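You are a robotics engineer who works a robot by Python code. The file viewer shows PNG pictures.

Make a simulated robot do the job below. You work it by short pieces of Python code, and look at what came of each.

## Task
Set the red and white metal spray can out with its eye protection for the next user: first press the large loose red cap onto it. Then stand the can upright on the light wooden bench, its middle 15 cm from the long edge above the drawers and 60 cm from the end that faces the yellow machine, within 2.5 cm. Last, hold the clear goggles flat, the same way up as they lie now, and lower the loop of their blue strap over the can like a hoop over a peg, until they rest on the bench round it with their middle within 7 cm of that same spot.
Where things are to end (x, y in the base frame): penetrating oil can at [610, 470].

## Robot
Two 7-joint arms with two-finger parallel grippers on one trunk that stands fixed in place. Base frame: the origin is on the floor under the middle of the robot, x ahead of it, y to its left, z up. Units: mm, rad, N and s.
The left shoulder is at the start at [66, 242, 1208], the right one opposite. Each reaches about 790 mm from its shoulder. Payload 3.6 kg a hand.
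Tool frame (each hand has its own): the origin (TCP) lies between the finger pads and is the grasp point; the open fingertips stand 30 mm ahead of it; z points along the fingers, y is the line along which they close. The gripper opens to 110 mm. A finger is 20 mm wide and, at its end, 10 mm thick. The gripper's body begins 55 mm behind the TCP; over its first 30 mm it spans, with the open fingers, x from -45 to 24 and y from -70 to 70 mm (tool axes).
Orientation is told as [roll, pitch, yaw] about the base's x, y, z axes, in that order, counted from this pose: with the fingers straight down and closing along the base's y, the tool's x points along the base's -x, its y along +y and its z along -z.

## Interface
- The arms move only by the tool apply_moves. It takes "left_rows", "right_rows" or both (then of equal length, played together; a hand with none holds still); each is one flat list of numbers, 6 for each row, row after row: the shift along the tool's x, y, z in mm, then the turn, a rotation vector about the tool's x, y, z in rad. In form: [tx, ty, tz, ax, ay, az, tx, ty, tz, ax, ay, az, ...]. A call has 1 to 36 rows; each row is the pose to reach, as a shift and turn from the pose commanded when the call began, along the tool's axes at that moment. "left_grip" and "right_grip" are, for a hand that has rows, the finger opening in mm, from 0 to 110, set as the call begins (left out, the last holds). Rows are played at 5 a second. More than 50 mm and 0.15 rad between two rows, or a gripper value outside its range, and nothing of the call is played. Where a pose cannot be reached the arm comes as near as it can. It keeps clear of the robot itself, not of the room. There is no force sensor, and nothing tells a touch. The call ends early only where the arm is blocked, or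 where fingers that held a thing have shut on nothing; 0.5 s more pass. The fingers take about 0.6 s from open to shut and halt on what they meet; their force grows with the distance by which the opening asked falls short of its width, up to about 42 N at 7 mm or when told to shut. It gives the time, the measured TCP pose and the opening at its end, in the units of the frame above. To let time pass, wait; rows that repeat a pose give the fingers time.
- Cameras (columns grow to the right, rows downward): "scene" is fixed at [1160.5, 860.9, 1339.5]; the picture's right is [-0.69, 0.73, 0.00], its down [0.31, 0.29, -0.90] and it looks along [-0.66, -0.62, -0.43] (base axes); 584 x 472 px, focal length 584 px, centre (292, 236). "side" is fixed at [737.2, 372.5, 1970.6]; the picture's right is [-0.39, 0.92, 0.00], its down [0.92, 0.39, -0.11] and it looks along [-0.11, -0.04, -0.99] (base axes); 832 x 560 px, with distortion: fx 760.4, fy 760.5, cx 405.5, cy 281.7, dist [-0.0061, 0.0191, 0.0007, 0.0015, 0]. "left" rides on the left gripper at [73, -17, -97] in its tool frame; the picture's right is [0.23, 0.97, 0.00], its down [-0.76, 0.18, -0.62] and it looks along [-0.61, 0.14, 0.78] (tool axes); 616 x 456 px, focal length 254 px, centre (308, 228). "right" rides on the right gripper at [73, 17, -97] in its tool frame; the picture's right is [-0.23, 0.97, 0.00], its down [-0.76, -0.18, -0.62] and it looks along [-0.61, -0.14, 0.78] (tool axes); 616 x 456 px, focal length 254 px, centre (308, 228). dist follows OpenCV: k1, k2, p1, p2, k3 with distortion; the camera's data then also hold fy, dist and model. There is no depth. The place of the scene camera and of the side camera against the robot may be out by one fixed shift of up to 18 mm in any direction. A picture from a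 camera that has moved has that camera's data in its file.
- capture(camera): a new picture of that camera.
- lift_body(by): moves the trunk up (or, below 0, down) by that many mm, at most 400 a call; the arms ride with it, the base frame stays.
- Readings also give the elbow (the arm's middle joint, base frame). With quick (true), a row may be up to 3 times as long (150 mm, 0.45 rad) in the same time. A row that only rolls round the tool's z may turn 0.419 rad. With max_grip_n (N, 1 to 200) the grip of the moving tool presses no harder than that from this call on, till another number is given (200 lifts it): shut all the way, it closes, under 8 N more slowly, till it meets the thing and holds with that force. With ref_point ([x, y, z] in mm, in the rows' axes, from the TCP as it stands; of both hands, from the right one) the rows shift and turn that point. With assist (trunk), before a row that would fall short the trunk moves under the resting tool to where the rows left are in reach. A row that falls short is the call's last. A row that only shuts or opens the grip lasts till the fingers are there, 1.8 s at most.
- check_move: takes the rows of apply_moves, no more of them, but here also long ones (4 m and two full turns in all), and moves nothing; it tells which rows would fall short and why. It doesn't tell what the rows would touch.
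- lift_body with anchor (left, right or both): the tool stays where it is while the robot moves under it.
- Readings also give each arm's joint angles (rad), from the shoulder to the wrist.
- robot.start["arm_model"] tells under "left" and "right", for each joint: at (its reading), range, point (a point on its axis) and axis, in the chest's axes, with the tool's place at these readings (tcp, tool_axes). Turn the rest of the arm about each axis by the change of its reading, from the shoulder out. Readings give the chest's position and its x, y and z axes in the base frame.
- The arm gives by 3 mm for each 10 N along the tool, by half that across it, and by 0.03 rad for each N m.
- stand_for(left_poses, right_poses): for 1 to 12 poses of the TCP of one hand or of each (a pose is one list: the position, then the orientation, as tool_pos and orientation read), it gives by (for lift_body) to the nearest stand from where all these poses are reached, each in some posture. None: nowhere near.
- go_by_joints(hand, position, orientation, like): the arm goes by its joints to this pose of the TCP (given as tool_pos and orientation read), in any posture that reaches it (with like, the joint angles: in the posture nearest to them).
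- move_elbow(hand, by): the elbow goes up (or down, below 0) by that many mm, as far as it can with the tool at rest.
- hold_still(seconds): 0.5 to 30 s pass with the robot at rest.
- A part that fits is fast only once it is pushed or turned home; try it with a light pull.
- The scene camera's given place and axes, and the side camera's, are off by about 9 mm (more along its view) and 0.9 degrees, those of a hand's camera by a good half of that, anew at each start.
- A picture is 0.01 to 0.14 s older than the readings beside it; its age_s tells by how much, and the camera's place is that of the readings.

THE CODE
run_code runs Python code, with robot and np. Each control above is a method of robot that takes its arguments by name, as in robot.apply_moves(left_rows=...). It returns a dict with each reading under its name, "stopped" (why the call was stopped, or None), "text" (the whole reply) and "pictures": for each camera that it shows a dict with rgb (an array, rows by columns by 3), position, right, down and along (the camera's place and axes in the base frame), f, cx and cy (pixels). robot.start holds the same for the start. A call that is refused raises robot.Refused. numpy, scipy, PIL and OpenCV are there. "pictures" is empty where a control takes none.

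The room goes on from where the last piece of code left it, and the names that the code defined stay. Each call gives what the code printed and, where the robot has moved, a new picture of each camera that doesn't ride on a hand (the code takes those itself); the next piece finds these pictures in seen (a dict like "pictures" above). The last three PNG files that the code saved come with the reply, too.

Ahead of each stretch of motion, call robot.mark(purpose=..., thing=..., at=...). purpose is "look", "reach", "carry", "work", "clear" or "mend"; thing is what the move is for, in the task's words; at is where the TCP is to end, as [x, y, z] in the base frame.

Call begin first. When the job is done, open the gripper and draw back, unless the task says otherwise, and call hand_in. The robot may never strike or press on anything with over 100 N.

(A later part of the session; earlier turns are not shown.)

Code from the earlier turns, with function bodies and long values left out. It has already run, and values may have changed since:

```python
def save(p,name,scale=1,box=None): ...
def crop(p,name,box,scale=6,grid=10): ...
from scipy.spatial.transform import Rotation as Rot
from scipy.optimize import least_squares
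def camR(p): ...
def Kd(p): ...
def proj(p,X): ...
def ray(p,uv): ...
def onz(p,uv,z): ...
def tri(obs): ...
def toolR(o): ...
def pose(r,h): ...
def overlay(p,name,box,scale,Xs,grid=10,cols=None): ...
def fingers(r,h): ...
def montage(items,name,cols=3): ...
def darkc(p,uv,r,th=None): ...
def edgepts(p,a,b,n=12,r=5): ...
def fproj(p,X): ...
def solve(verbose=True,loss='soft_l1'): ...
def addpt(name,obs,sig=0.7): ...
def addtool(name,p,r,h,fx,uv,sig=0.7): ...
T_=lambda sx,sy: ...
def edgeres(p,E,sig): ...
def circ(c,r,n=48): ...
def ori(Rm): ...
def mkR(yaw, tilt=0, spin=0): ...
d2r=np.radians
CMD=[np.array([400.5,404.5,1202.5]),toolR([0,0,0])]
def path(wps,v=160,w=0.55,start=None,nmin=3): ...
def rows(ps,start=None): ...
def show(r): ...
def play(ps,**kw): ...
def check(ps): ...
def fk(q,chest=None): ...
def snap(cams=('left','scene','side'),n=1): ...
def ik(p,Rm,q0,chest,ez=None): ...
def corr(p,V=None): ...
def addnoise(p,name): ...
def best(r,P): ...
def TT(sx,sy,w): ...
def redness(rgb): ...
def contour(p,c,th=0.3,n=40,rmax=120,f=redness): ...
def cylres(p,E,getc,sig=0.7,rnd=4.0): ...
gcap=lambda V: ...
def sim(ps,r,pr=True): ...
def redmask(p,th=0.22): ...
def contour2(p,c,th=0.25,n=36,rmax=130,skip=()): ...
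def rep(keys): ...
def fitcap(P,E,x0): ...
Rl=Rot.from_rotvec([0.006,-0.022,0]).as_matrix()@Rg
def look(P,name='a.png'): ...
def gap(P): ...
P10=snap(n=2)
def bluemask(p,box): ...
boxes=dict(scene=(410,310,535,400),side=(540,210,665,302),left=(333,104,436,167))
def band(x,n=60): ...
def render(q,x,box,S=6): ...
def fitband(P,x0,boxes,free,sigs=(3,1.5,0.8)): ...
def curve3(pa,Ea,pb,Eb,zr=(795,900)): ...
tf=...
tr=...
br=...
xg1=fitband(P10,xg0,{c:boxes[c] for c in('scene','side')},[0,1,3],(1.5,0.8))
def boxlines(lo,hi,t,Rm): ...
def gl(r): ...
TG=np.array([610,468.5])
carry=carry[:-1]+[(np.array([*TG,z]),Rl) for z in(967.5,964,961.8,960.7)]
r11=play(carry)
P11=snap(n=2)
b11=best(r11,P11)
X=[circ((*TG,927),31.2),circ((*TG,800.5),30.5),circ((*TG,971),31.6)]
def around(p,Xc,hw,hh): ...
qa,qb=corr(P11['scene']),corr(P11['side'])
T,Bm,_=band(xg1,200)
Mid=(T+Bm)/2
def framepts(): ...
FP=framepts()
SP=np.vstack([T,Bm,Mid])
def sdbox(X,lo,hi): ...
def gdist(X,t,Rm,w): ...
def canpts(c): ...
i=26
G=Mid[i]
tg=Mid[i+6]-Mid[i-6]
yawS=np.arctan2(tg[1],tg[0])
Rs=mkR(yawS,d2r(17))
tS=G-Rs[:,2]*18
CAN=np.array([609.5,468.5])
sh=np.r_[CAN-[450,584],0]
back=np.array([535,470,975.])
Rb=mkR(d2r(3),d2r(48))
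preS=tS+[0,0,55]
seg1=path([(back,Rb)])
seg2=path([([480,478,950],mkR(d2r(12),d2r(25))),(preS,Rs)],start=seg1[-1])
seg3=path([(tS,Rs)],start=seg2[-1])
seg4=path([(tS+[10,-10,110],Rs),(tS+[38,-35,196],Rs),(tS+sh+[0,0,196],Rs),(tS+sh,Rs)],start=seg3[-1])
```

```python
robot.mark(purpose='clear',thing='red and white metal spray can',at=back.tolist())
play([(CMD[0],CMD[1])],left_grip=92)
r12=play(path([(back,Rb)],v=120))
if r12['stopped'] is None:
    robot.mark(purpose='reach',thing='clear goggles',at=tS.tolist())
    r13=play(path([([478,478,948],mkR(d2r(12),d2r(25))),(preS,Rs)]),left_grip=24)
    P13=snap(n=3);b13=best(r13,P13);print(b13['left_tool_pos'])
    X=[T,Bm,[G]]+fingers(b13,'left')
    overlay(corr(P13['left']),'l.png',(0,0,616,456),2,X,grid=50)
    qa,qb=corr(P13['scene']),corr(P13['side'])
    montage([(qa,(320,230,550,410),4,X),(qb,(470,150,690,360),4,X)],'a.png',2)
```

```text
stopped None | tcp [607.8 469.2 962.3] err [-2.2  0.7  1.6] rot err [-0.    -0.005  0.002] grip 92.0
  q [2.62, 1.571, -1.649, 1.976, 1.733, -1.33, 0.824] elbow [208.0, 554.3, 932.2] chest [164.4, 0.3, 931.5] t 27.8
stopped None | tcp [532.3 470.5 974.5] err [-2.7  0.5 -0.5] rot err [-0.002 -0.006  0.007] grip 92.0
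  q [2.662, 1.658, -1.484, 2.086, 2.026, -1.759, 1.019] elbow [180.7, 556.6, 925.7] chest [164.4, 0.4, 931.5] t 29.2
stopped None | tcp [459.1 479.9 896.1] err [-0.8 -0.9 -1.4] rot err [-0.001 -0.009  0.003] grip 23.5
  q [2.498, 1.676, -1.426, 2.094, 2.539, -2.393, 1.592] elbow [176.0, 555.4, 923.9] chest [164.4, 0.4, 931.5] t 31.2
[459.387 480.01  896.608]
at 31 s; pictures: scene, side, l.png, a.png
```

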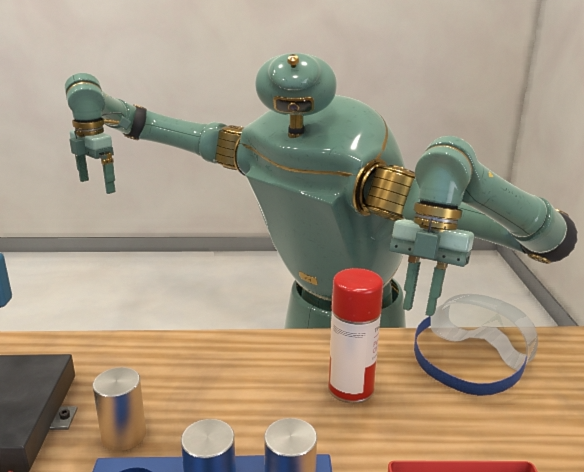

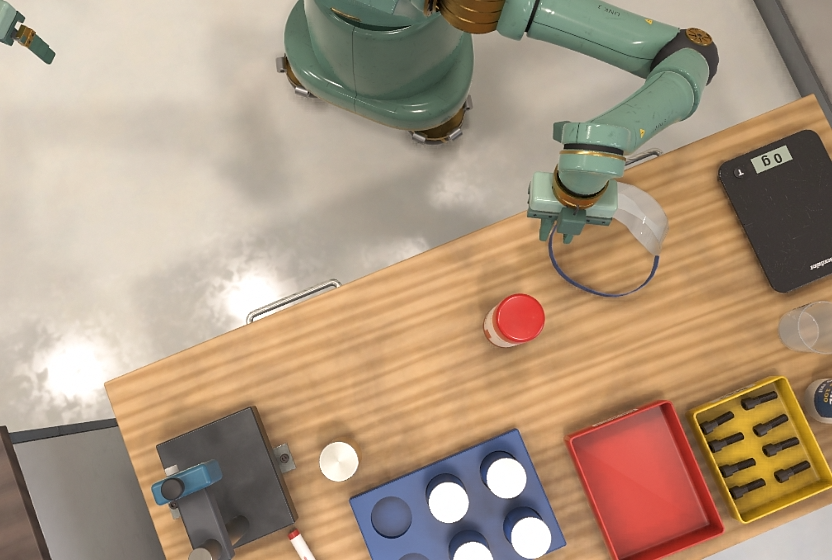

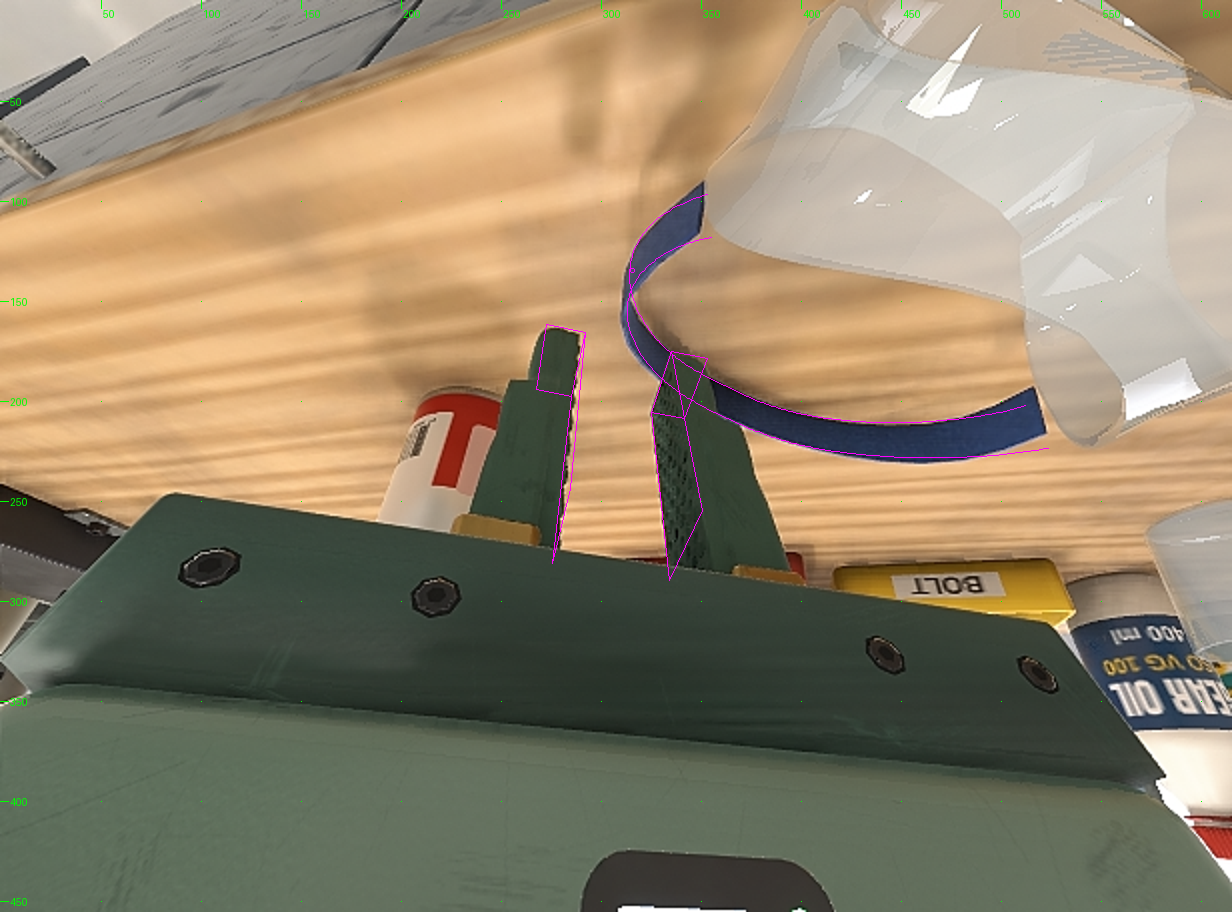

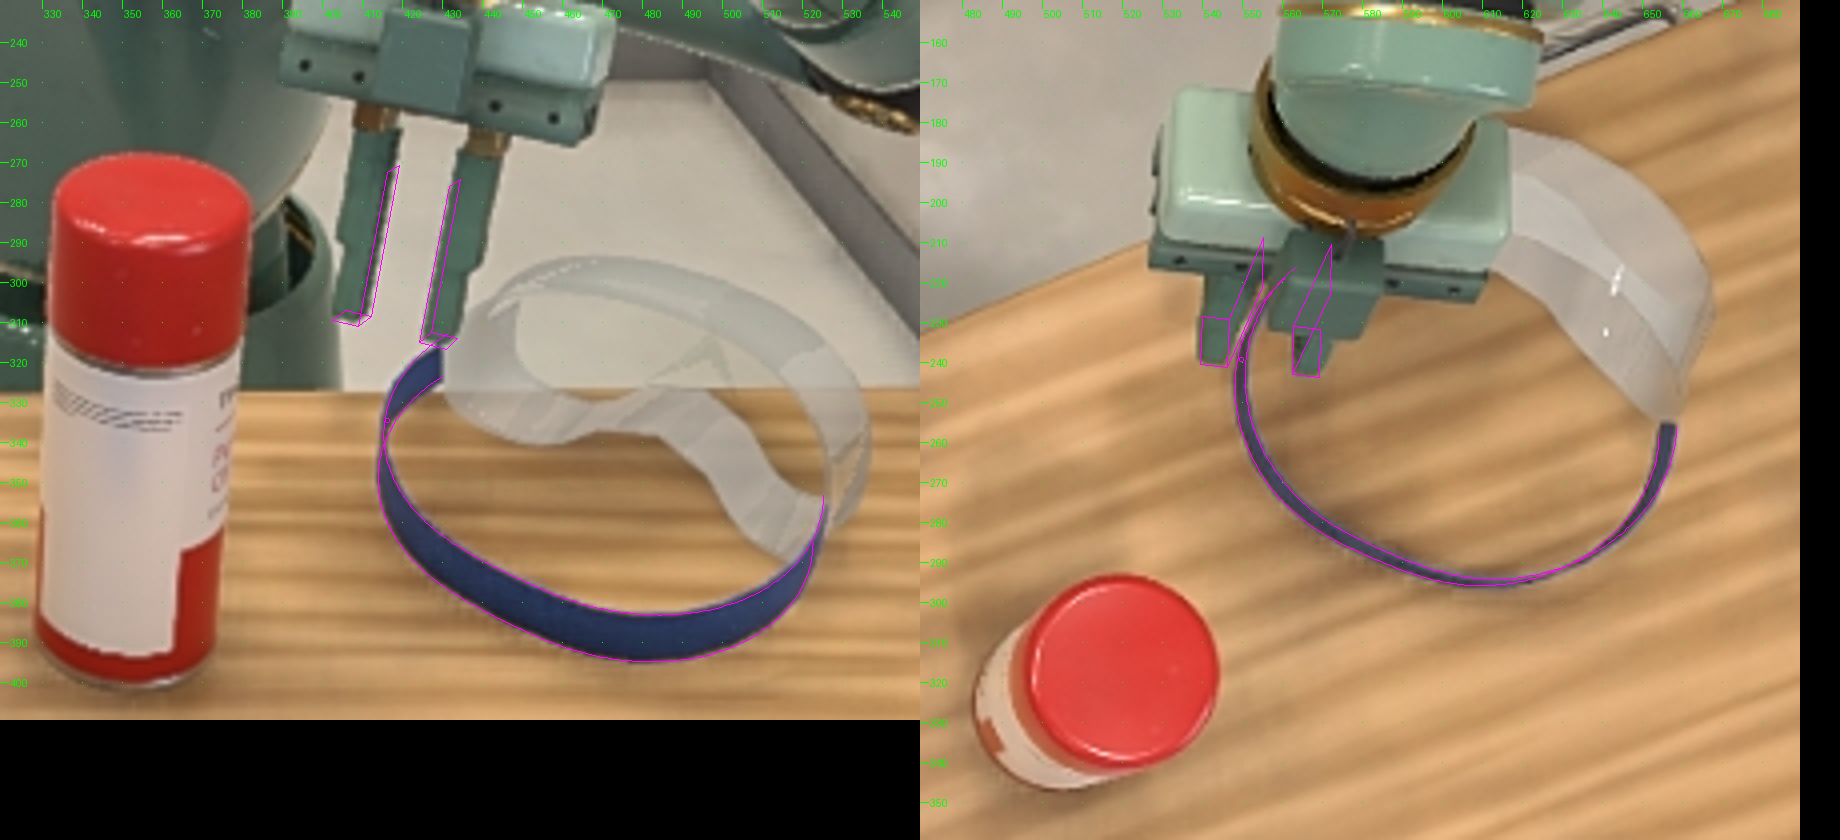

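```python
tS2=tS+[0.3,-0.3,0]
r14=play(path([(tS2,Rs)],v=70))
P14=snap(n=2);b14=best(r14,P14);print(b14['left_tool_pos'])
X=[T,Bm,[G]]+fingers(b14,'left')
overlay(corr(P14['left']),'l.png',(0,0,616,456),2,X,grid=50)
qa,qb=corr(P14['scene']),corr(P14['side'])
montage([(qa,(370,240,550,410),5),(qb,(510,150,690,320),5)],'a.png',2)
```

```text
stopped None | tcp [460.1 479.6 842.4] err [-0.1 -0.9 -0.1] rot err [-0.001 -0.009  0.003] grip 23.5
  q [2.445, 1.763, -1.546, 2.176, 2.288, -2.133, 1.415] elbow [152.7, 554.6, 908.4] chest [164.4, 0.3, 931.5] t 32.8
[459.625 480.146 843.269]
at 33 s; pictures: scene, side, l.png, a.png
```

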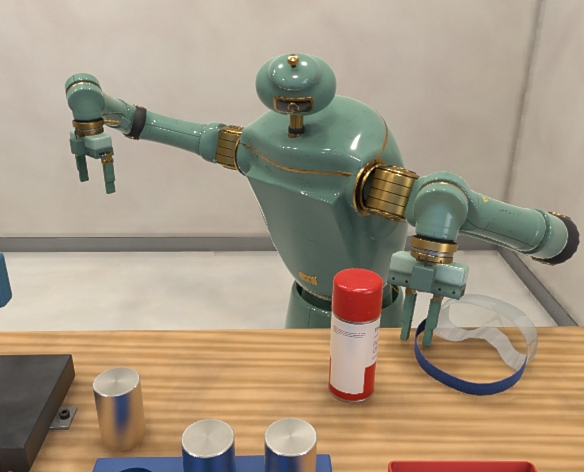

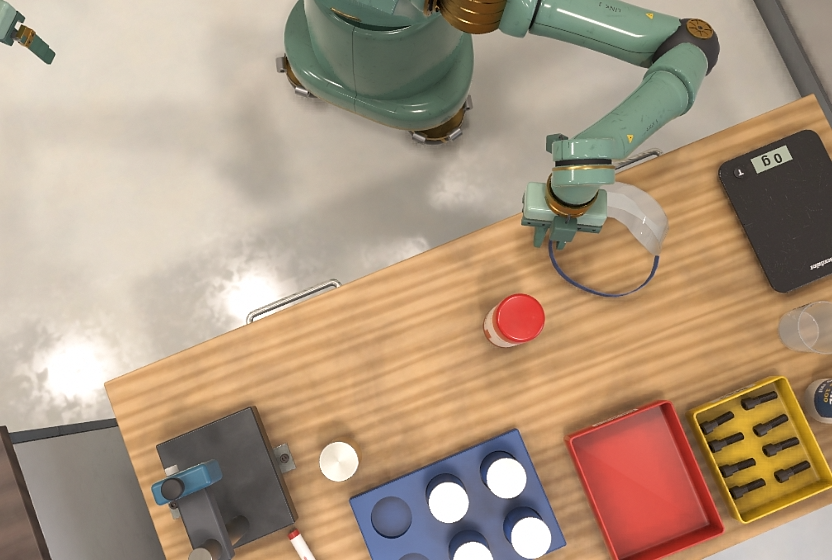

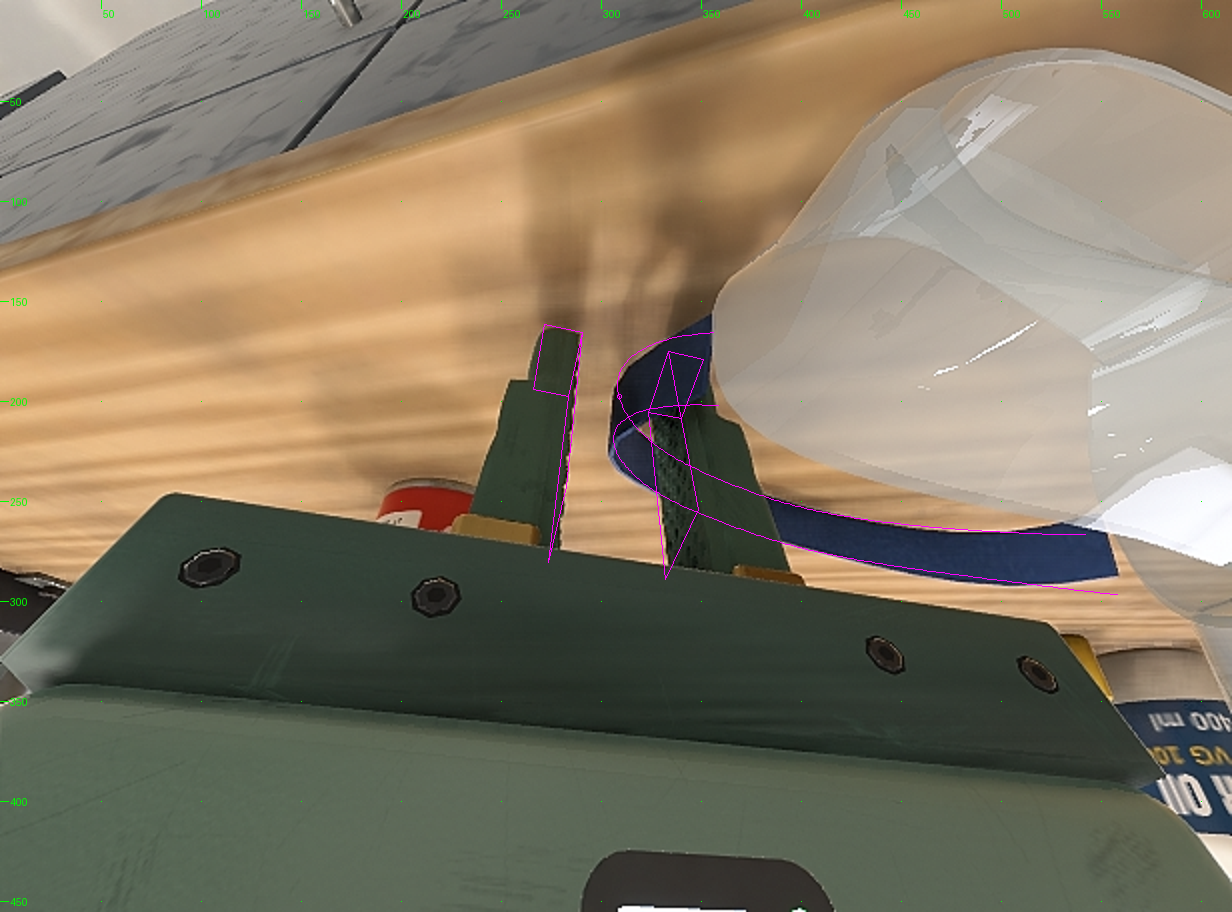

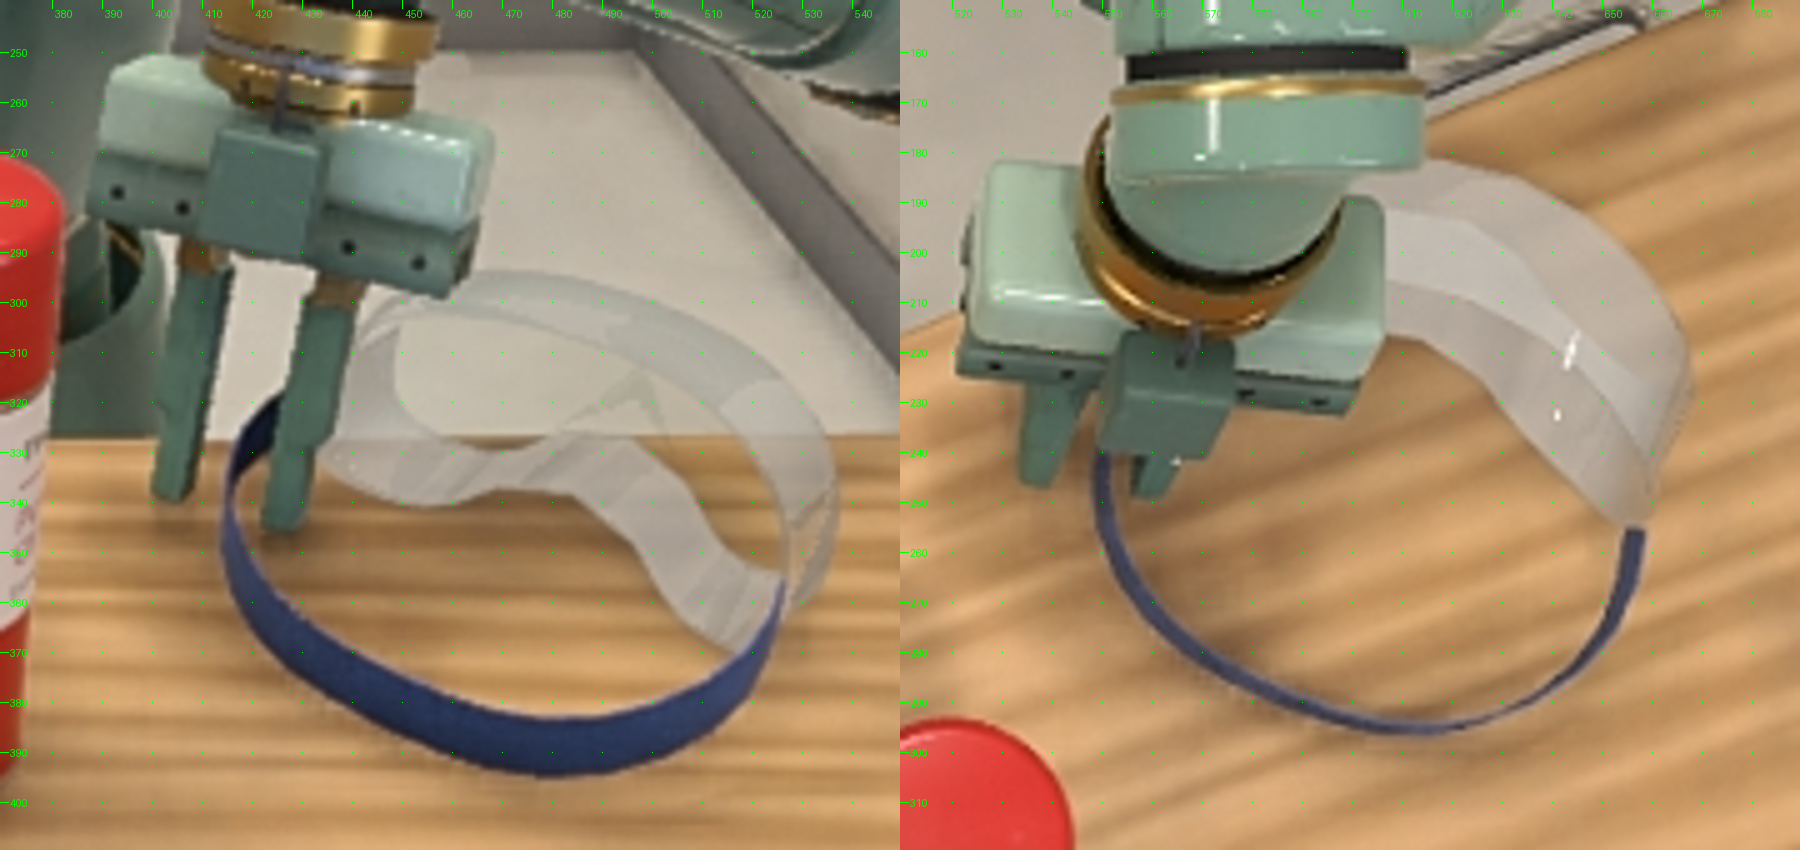

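```python
r15=play([(CMD[0],CMD[1])],left_grip=0)
P15=snap(n=2);b15=best(r15,P15)
X=[T,Bm]
overlay(corr(P15['left']),'l.png',(0,0,616,456),2,X,grid=50)
qa,qb=corr(P15['scene']),corr(P15['side'])
montage([(qa,(370,240,550,410),5,X),(qb,(510,150,690,320),5,X)],'a.png',2)
```

```text
stopped None | tcp [459.8 479.7 842.7] err [-0.4 -0.8  0.2] rot err [-0.002 -0.001  0.004] grip 6.1
  q [2.44, 1.759, -1.543, 2.171, 2.299, -2.143, 1.422] elbow [156.4, 553.9, 912.5] chest [164.3, 0.2, 931.5] t 34.1
at 34 s; pictures: scene, side, l.png, a.png
```

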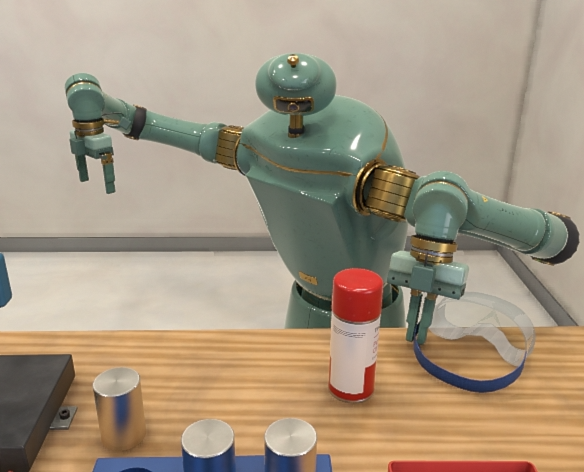

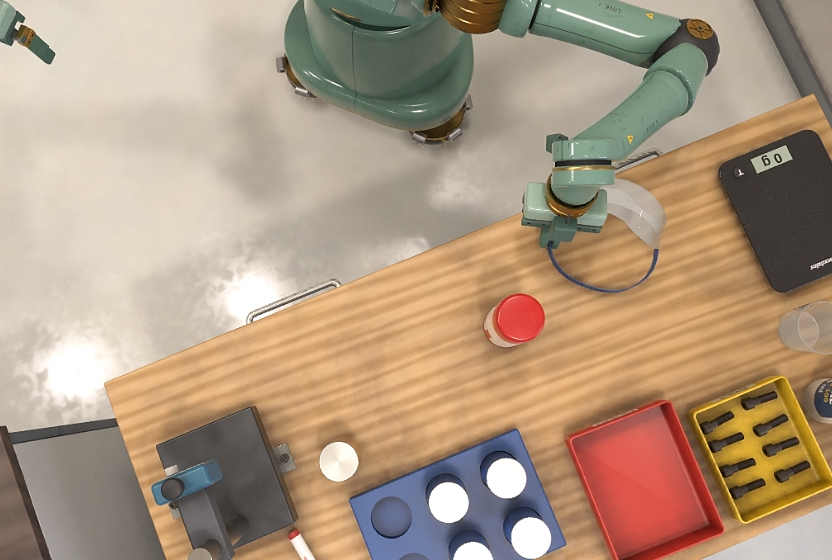

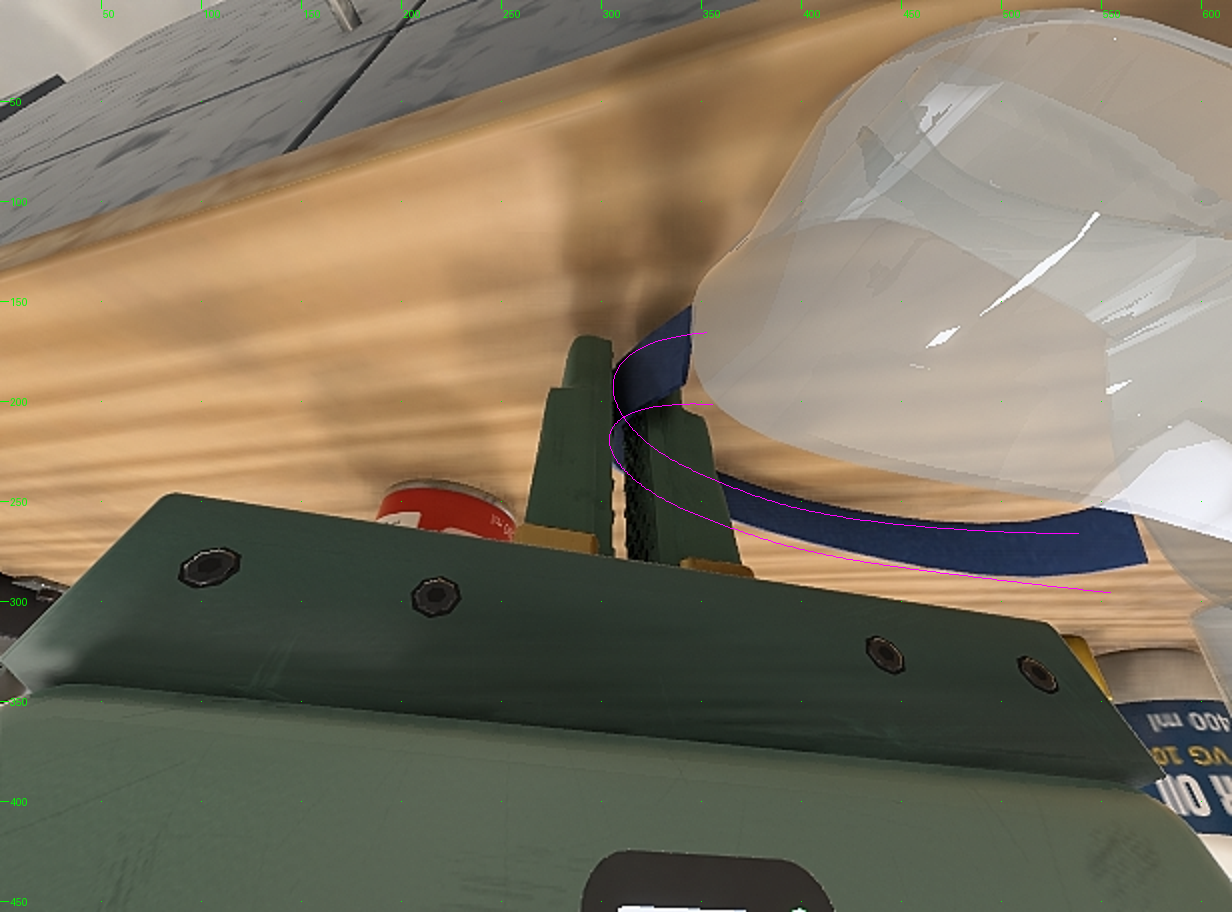

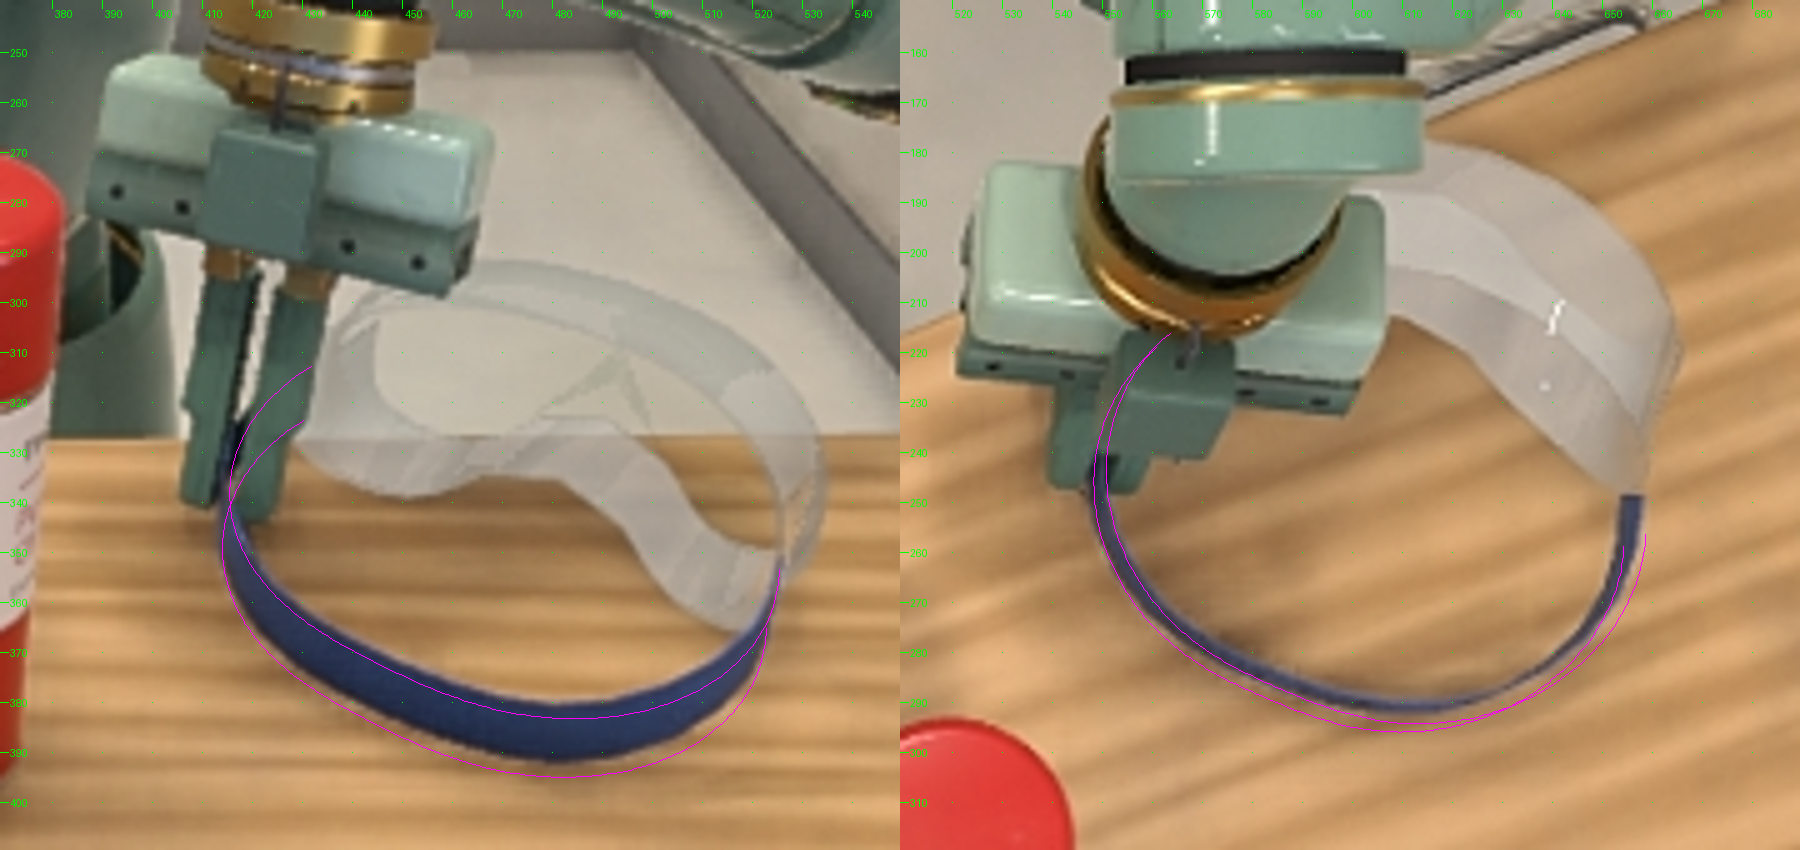

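```python
robot.mark(purpose='carry',thing='clear goggles',at=(tS2+[0,0,195]).tolist())
r16=play(path([(tS2+[0,0,25],Rs)],v=40))
P16=snap(n=2);b16=best(r16,P16)
montage([(P15['left'],(250,0,616,310),2),(P16['left'],(250,0,616,310),2),(P16['scene'],(370,230,550,400),4),(P16['side'],(510,140,690,310),4)],'a.png',2)
```

```text
stopped None | tcp [459.7 479.9 866.7] err [-0.5 -0.6 -0.8] rot err [ 0.001 -0.002  0.003] grip 6.0
  q [2.429, 1.723, -1.456, 2.142, 2.402, -2.246, 1.491] elbow [161.5, 555.1, 917.8] chest [164.4, 0.3, 931.5] t 35.5
at 36 s; pictures: scene, side, a.png
```

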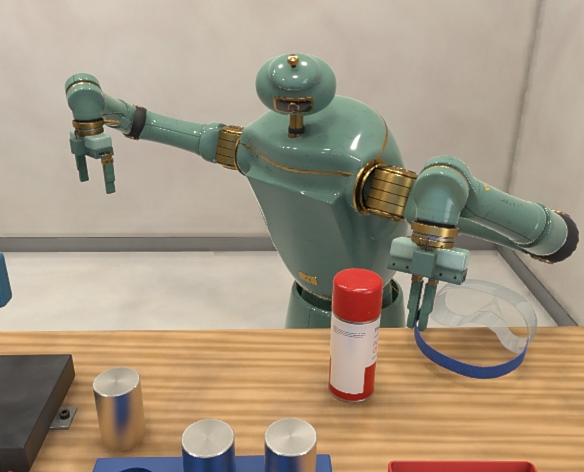

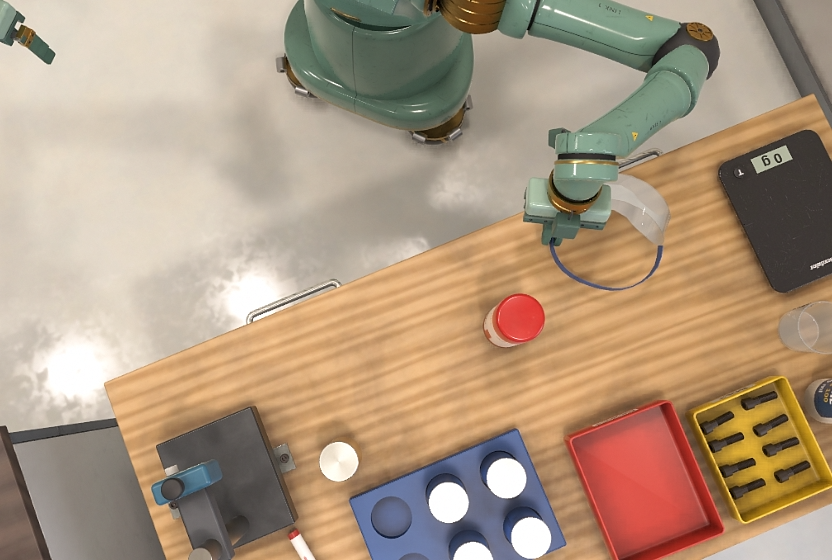

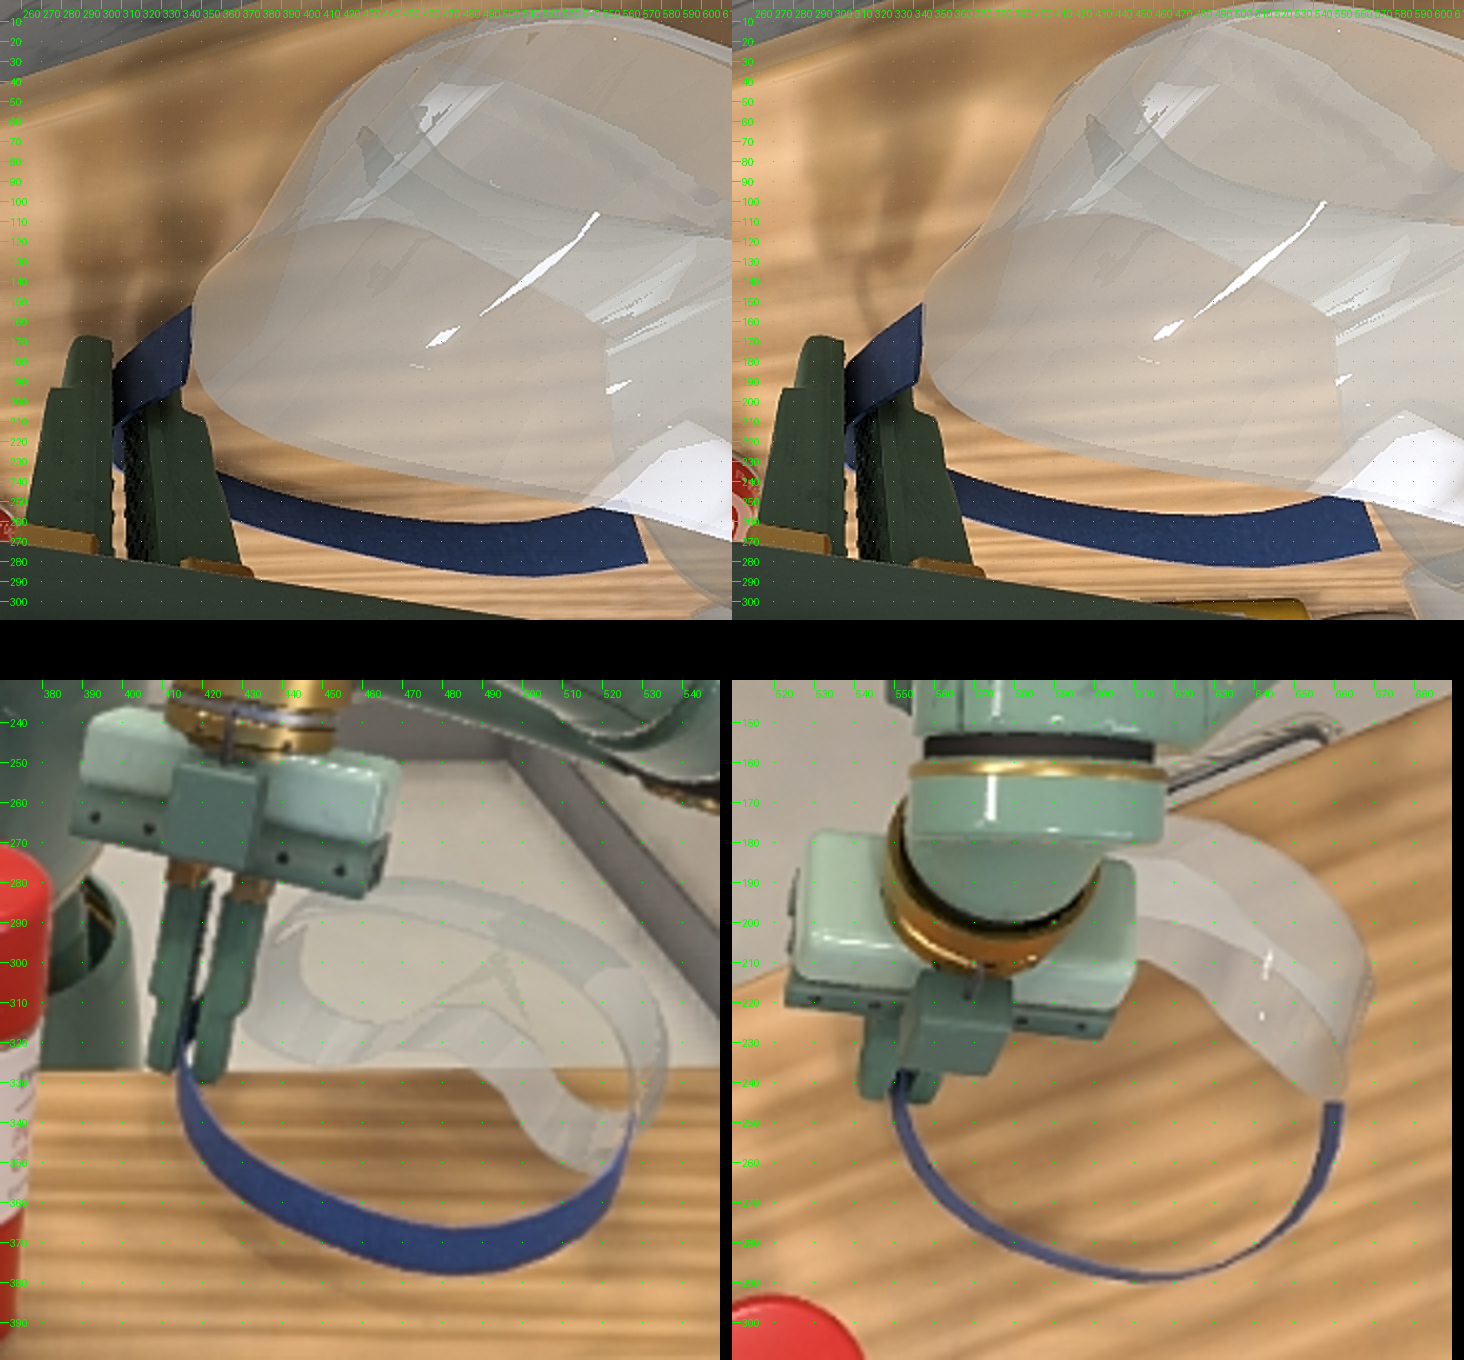

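```python
r17=robot.lift_body(by=172);print(r17['text'])
P17=snap(n=2);b17=best(r17,P17);print(b17['left_tool_pos'])
montage([(P16['left'],(250,0,616,310),2),(P17['left'],(250,0,616,310),2)],'a.png',2)
```

```text
clock: 38.1
left_tool_pos: [460.6, 479.6, 1038.1]
left_orientation: [-0.002, -0.305, 0.286]
left_gripper_width: 6.0
left_joint angles: [1.471, 1.487, -0.803, 1.916, 2.257, -2.178, 1.433]
left_elbow: [156.1, 553.1, 1101.4]
right_tool_pos: [503.9, -386.4, 1060.8]
right_orientation: [-0.002, 0.01, -0.001]
right_gripper_width: 109.8
right_joint angles: [1.988, 1.093, -1.314, 1.637, -2.538, 2.632, 2.634]
right_elbow: [269.7, -508.6, 1134.1]
trunk travel left (down, up): [-216.0, 547.0]
chest position: [86.0, 0.2, 1100.9]
chest axes: [[0.9717, 0.0, -0.236], [0.0, 1.0, 0.0], [0.236, 0.0, 0.9717]]
[ 460.172  479.948 1038.314]
at 38 s; pictures: scene, side, a.png
```

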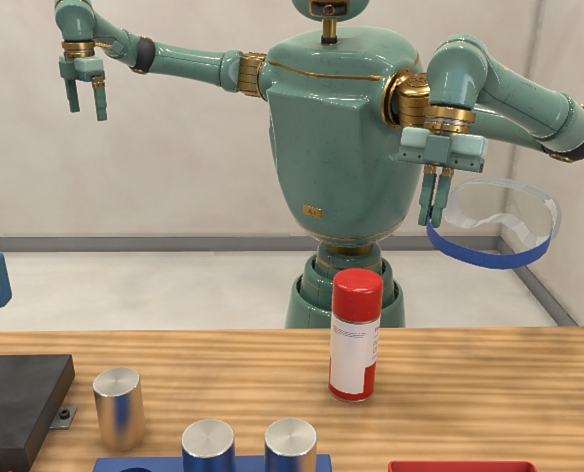

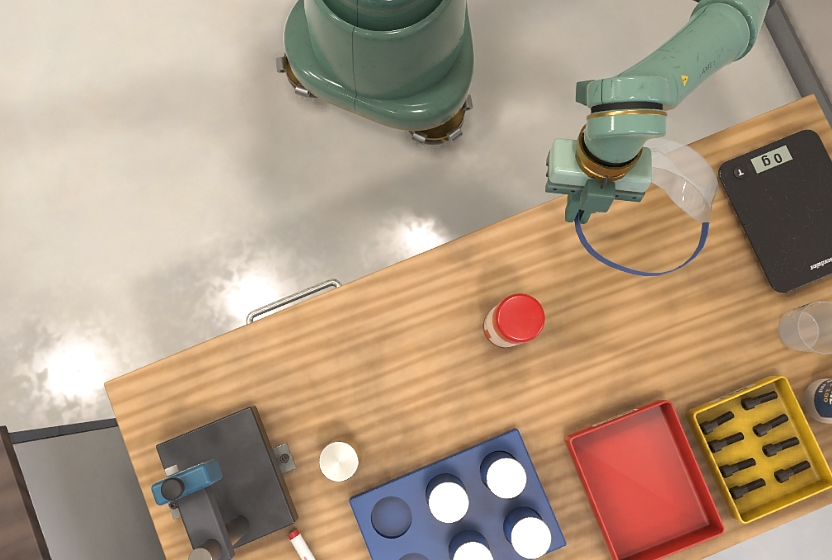

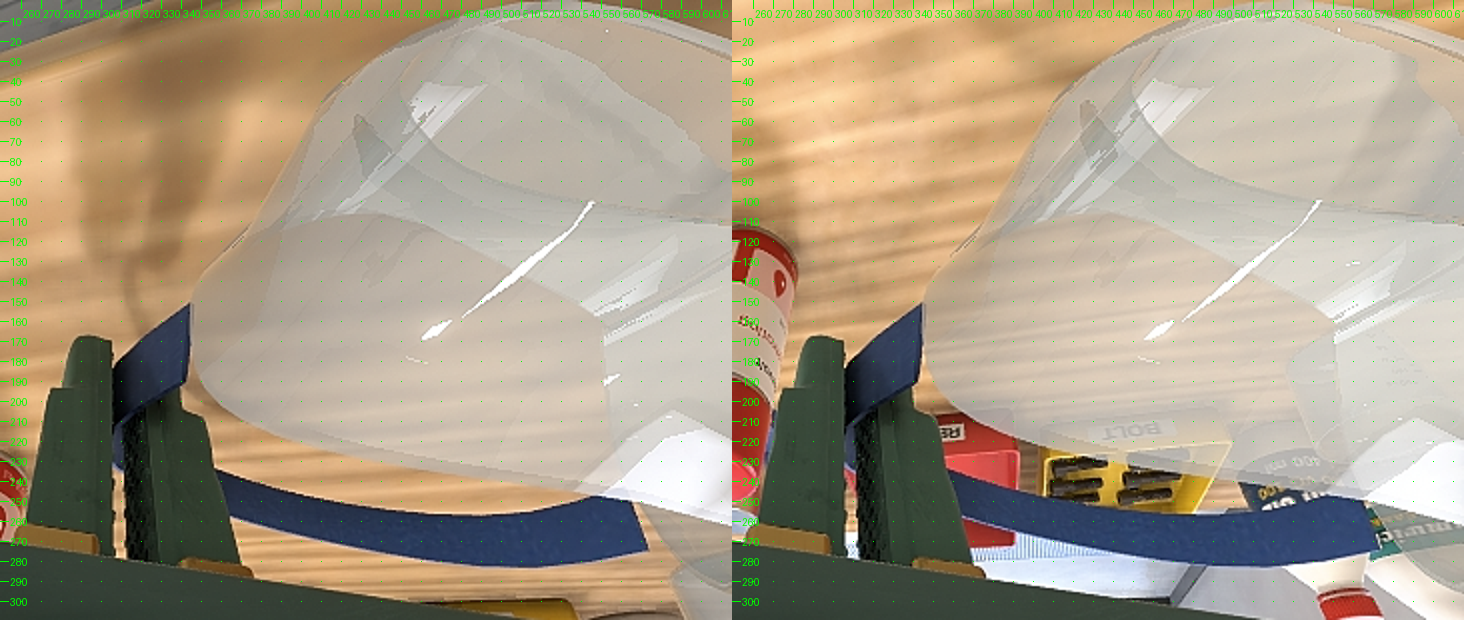

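```python
CMD[0]=np.array([460.3,480.2,1038.8]);CMD[1]=Rs
def bluepts(p,box):
    g=p['rgb'].astype(float);m=(g[...,2]-g[...,1]>10)&(g[...,2]-g[...,0]>12)&(g[...,0]<110)
    x0,y0,x1,y1=box;ys,xs=np.nonzero(m[y0:y1,x0:x1]);return np.c_[xs+x0,ys+y0].astype(float)
from scipy.spatial import cKDTree
def xf(x,X): return (X-G)@Rot.from_rotvec(x[3:]).as_matrix().T+G+x[:3]
def fitrigid(P,bx,x0,tilt0=(0,0)):
    D={c:(corr(P[c]),bluepts(P[c],b)) for c,b in bx.items()};Md=(np.add(*band(xg1,1200)[:2]))/2
    def F(x):
        o=[]
        for q,U in D.values():
            W=fproj(q,xf(x,Md));_,k=cKDTree(W).query(U);Tg=np.gradient(W,axis=0)[k];Tg/=np.linalg.norm(Tg,axis=1)[:,None];e=U-W[k]
            o.append((e[:,0]*Tg[:,1]-e[:,1]*Tg[:,0])/np.sqrt(len(U))*6)
        return np.r_[np.concatenate(o),(x[3:5]-tilt0)/0.02,(x[2]-x0[2])/2]
    return least_squares(F,x0,x_scale=[1,1,1,.01,.01,.01]).x
print(fitrigid(P10,{c:boxes[c] for c in('scene','side')},np.zeros(6)))
x17=fitrigid(P17,dict(scene=(420,215,565,275),side=(570,210,715,280)),np.array([0,0,195,0,0,0.05]),(-0.015,0));print(x17)
Ec={'scene':contour2(P17['scene'],(357,290)),'side':contour2(P17['side'],(520,317),skip=[(70,200)])}
xc=fitcap(P17,Ec,np.array([610,468,930,0,0.]))
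X=[xf(x17,T),xf(x17,Bm),xf(x17,tr[:,:3]+[3,0,0]),xf(x17,br[:,:3]+[3,0,0]),xf(x17,tf[:,:3]+[3,0,0])]
montage([(corr(P17['scene']),(410,160,580,290),5,X),(corr(P17['side']),(560,125,730,290),5,X)],'a.png',2)
```

```text
[-3.216 -0.635  0.459  0.004  0.008 -0.038]
[ -1.877  -3.475 196.204  -0.017  -0.004   0.032]
[610.156 468.244 930.51    0.032   0.015] [ 1.3  1.3  1.   1.5  0.1  1.4  3.3  0.2  0.1 -0.   2.9  3.3  3.4  3.1  0.4  1.6  1.5  1.7  1.2  1.   1.   0.8  0.8  0.6  0.5  0.2  0.5  0.6  0.2
  0.   0.3  0.2  0.7  0.7  0.9  0.8 -0.  -0.3  0.4 -1.3 -1.1 -0.1 -0.2 -1.7 -0.8  0.2 -2.2 -1.8  0.6  0.7  0.7  0.6  0.3  0.4  0.3  0.1 -0.  -0.1]
at 38 s; pictures: a.png
```

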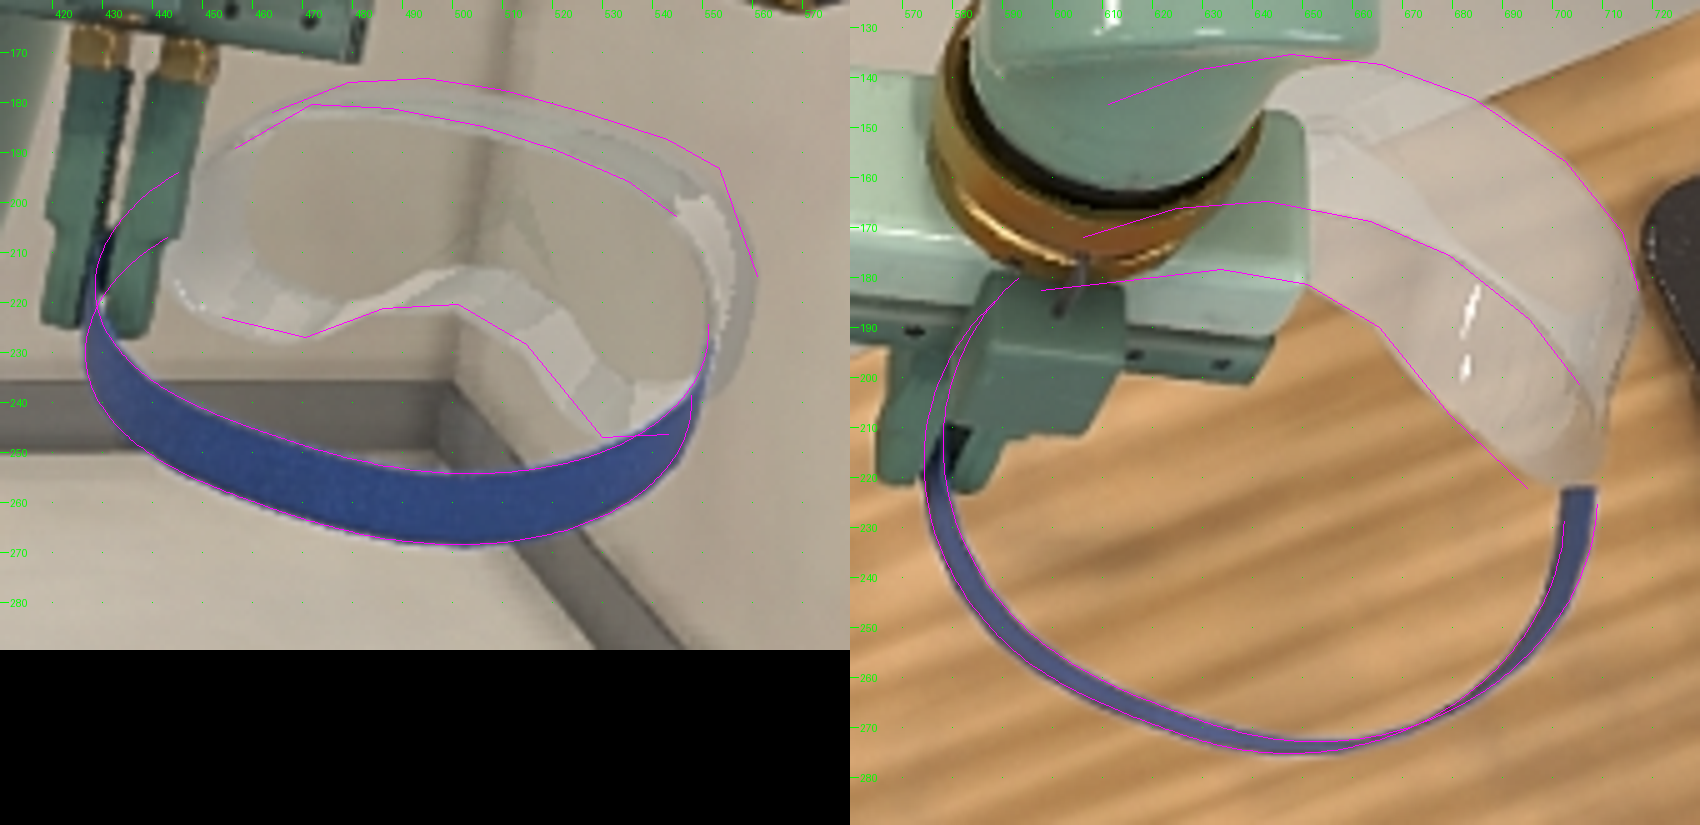

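```python
t17,R17=pose(b17,'left')
toT=lambda X:(xf(x17,X)-t17)@R17
FPt,SPt,Tt,Bt=toT(FP),toT(SP),toT(T),toT(Bm);COMt=toT(np.array([[397,560,835.]]))[0];BBt=toT(np.array([[433,560,837.]]))[0]
RIMt=[toT(c[:,:3]+[3,0,0]) for c in(tr,br,tf)]
Rp=Rot.from_rotvec([0.017,0.005,0]).as_matrix()@Rs
CAN=np.array([610.8,468.6]);CP=canpts(CAN);out=[]
for x in range(612,642,2):
    for y in range(356,390,2):
        t=np.array([x,y,842.]);W=np.vstack([FPt,SPt])@Rp.T+t
        dl=np.linalg.norm(W[:,:2]-CAN,axis=1).min()-32.5;dc=min(gdist(CP,t,Rp,24));dm=np.linalg.norm((Rp@COMt+t)[:2]-[610,468])
        out.append((min(dl-1,dc,71-dm),x,y,dl,dc,dm,np.linalg.norm((Rp@BBt+t)[:2]-[610,468]),W[:,2].min()))
out.sort(reverse=True);print(np.round(out[:5],1))
tP=np.array([out[0][1],out[0][2],842.])
over=path([(CMD[0]+(tP-CMD[0])*[0.8,0.8,0]+[0,0,-1],Rp),(tP+[0,0,188],Rp)],v=120)
down=path([(tP,Rp)],v=80,start=over[-1]);sim(over+down,r17);check(over+down)
```

```text
[[ 12.8 626.  366.   14.1  13.9  58.2  30.4 800.1]
 [ 12.3 628.  368.   13.3  12.4  55.5  27.7 800.1]
 [ 11.9 626.  368.   15.1  11.9  57.3  28.7 800.1]
 [ 11.8 626.  364.   13.1  15.9  59.2  32.1 800.1]
 [ 11.8 624.  368.   16.8  11.8  59.1  29.8 800.1]]
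[ 464.  477. 1039.] [ 1.48  1.46 -0.81  1.9   2.27 -2.22  1.46] 0.0 [ 164.  550. 1098.]
[ 496.  456. 1039.] [ 1.54  1.32 -0.84  1.84  2.26 -2.3   1.56] 0.0 [ 205.  539. 1089.]
[ 534.  429. 1039.] [ 1.6   1.16 -0.89  1.74  2.22 -2.37  1.63] 0.0 [ 250.  519. 1084.]
[ 573.  403. 1038.] [ 1.64  1.01 -0.93  1.62  2.16 -2.4   1.65] 0.0 [ 290.  494. 1083.]
[ 611.  377. 1035.] [ 1.66  0.87 -0.94  1.48  2.08 -2.39  1.63] 0.0 [ 325.  464. 1081.]
[ 626.  366. 1030.] [ 1.66  0.81 -0.94  1.42  2.02 -2.38  1.61] 0.0 [ 338.  451. 1079.]
[ 626.  366. 1021.] [ 1.63  0.81 -0.93  1.43  2.   -2.36  1.59] 0.0 [ 337.  452. 1074.]
[626. 366. 996.] [ 1.56  0.82 -0.91  1.45  1.93 -2.29  1.56] 0.0 [ 332.  454. 1058.]
[626. 366. 966.] [ 1.49  0.83 -0.89  1.48  1.85 -2.22  1.52] 0.0 [ 327.  456. 1041.]
[626. 366. 936.] [ 1.41  0.83 -0.88  1.49  1.77 -2.14  1.47] 0.0 [ 322.  457. 1026.]
[626. 366. 906.] [ 1.34  0.83 -0.87  1.49  1.69 -2.05  1.43] 0.0 [ 317.  457. 1011.]
[626. 366. 875.] [ 1.28  0.82 -0.87  1.48  1.61 -1.97  1.38] 0.0 [312. 455. 997.]
[626. 366. 850.] [ 1.23  0.81 -0.87  1.47  1.55 -1.9   1.34] 0.0 [308. 454. 987.]
[626. 366. 842.] [ 1.22  0.81 -0.87  1.46  1.53 -1.88  1.33] 0.0 [307. 453. 983.]
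every row is in reach
at 38 s; pictures: scene, side
```

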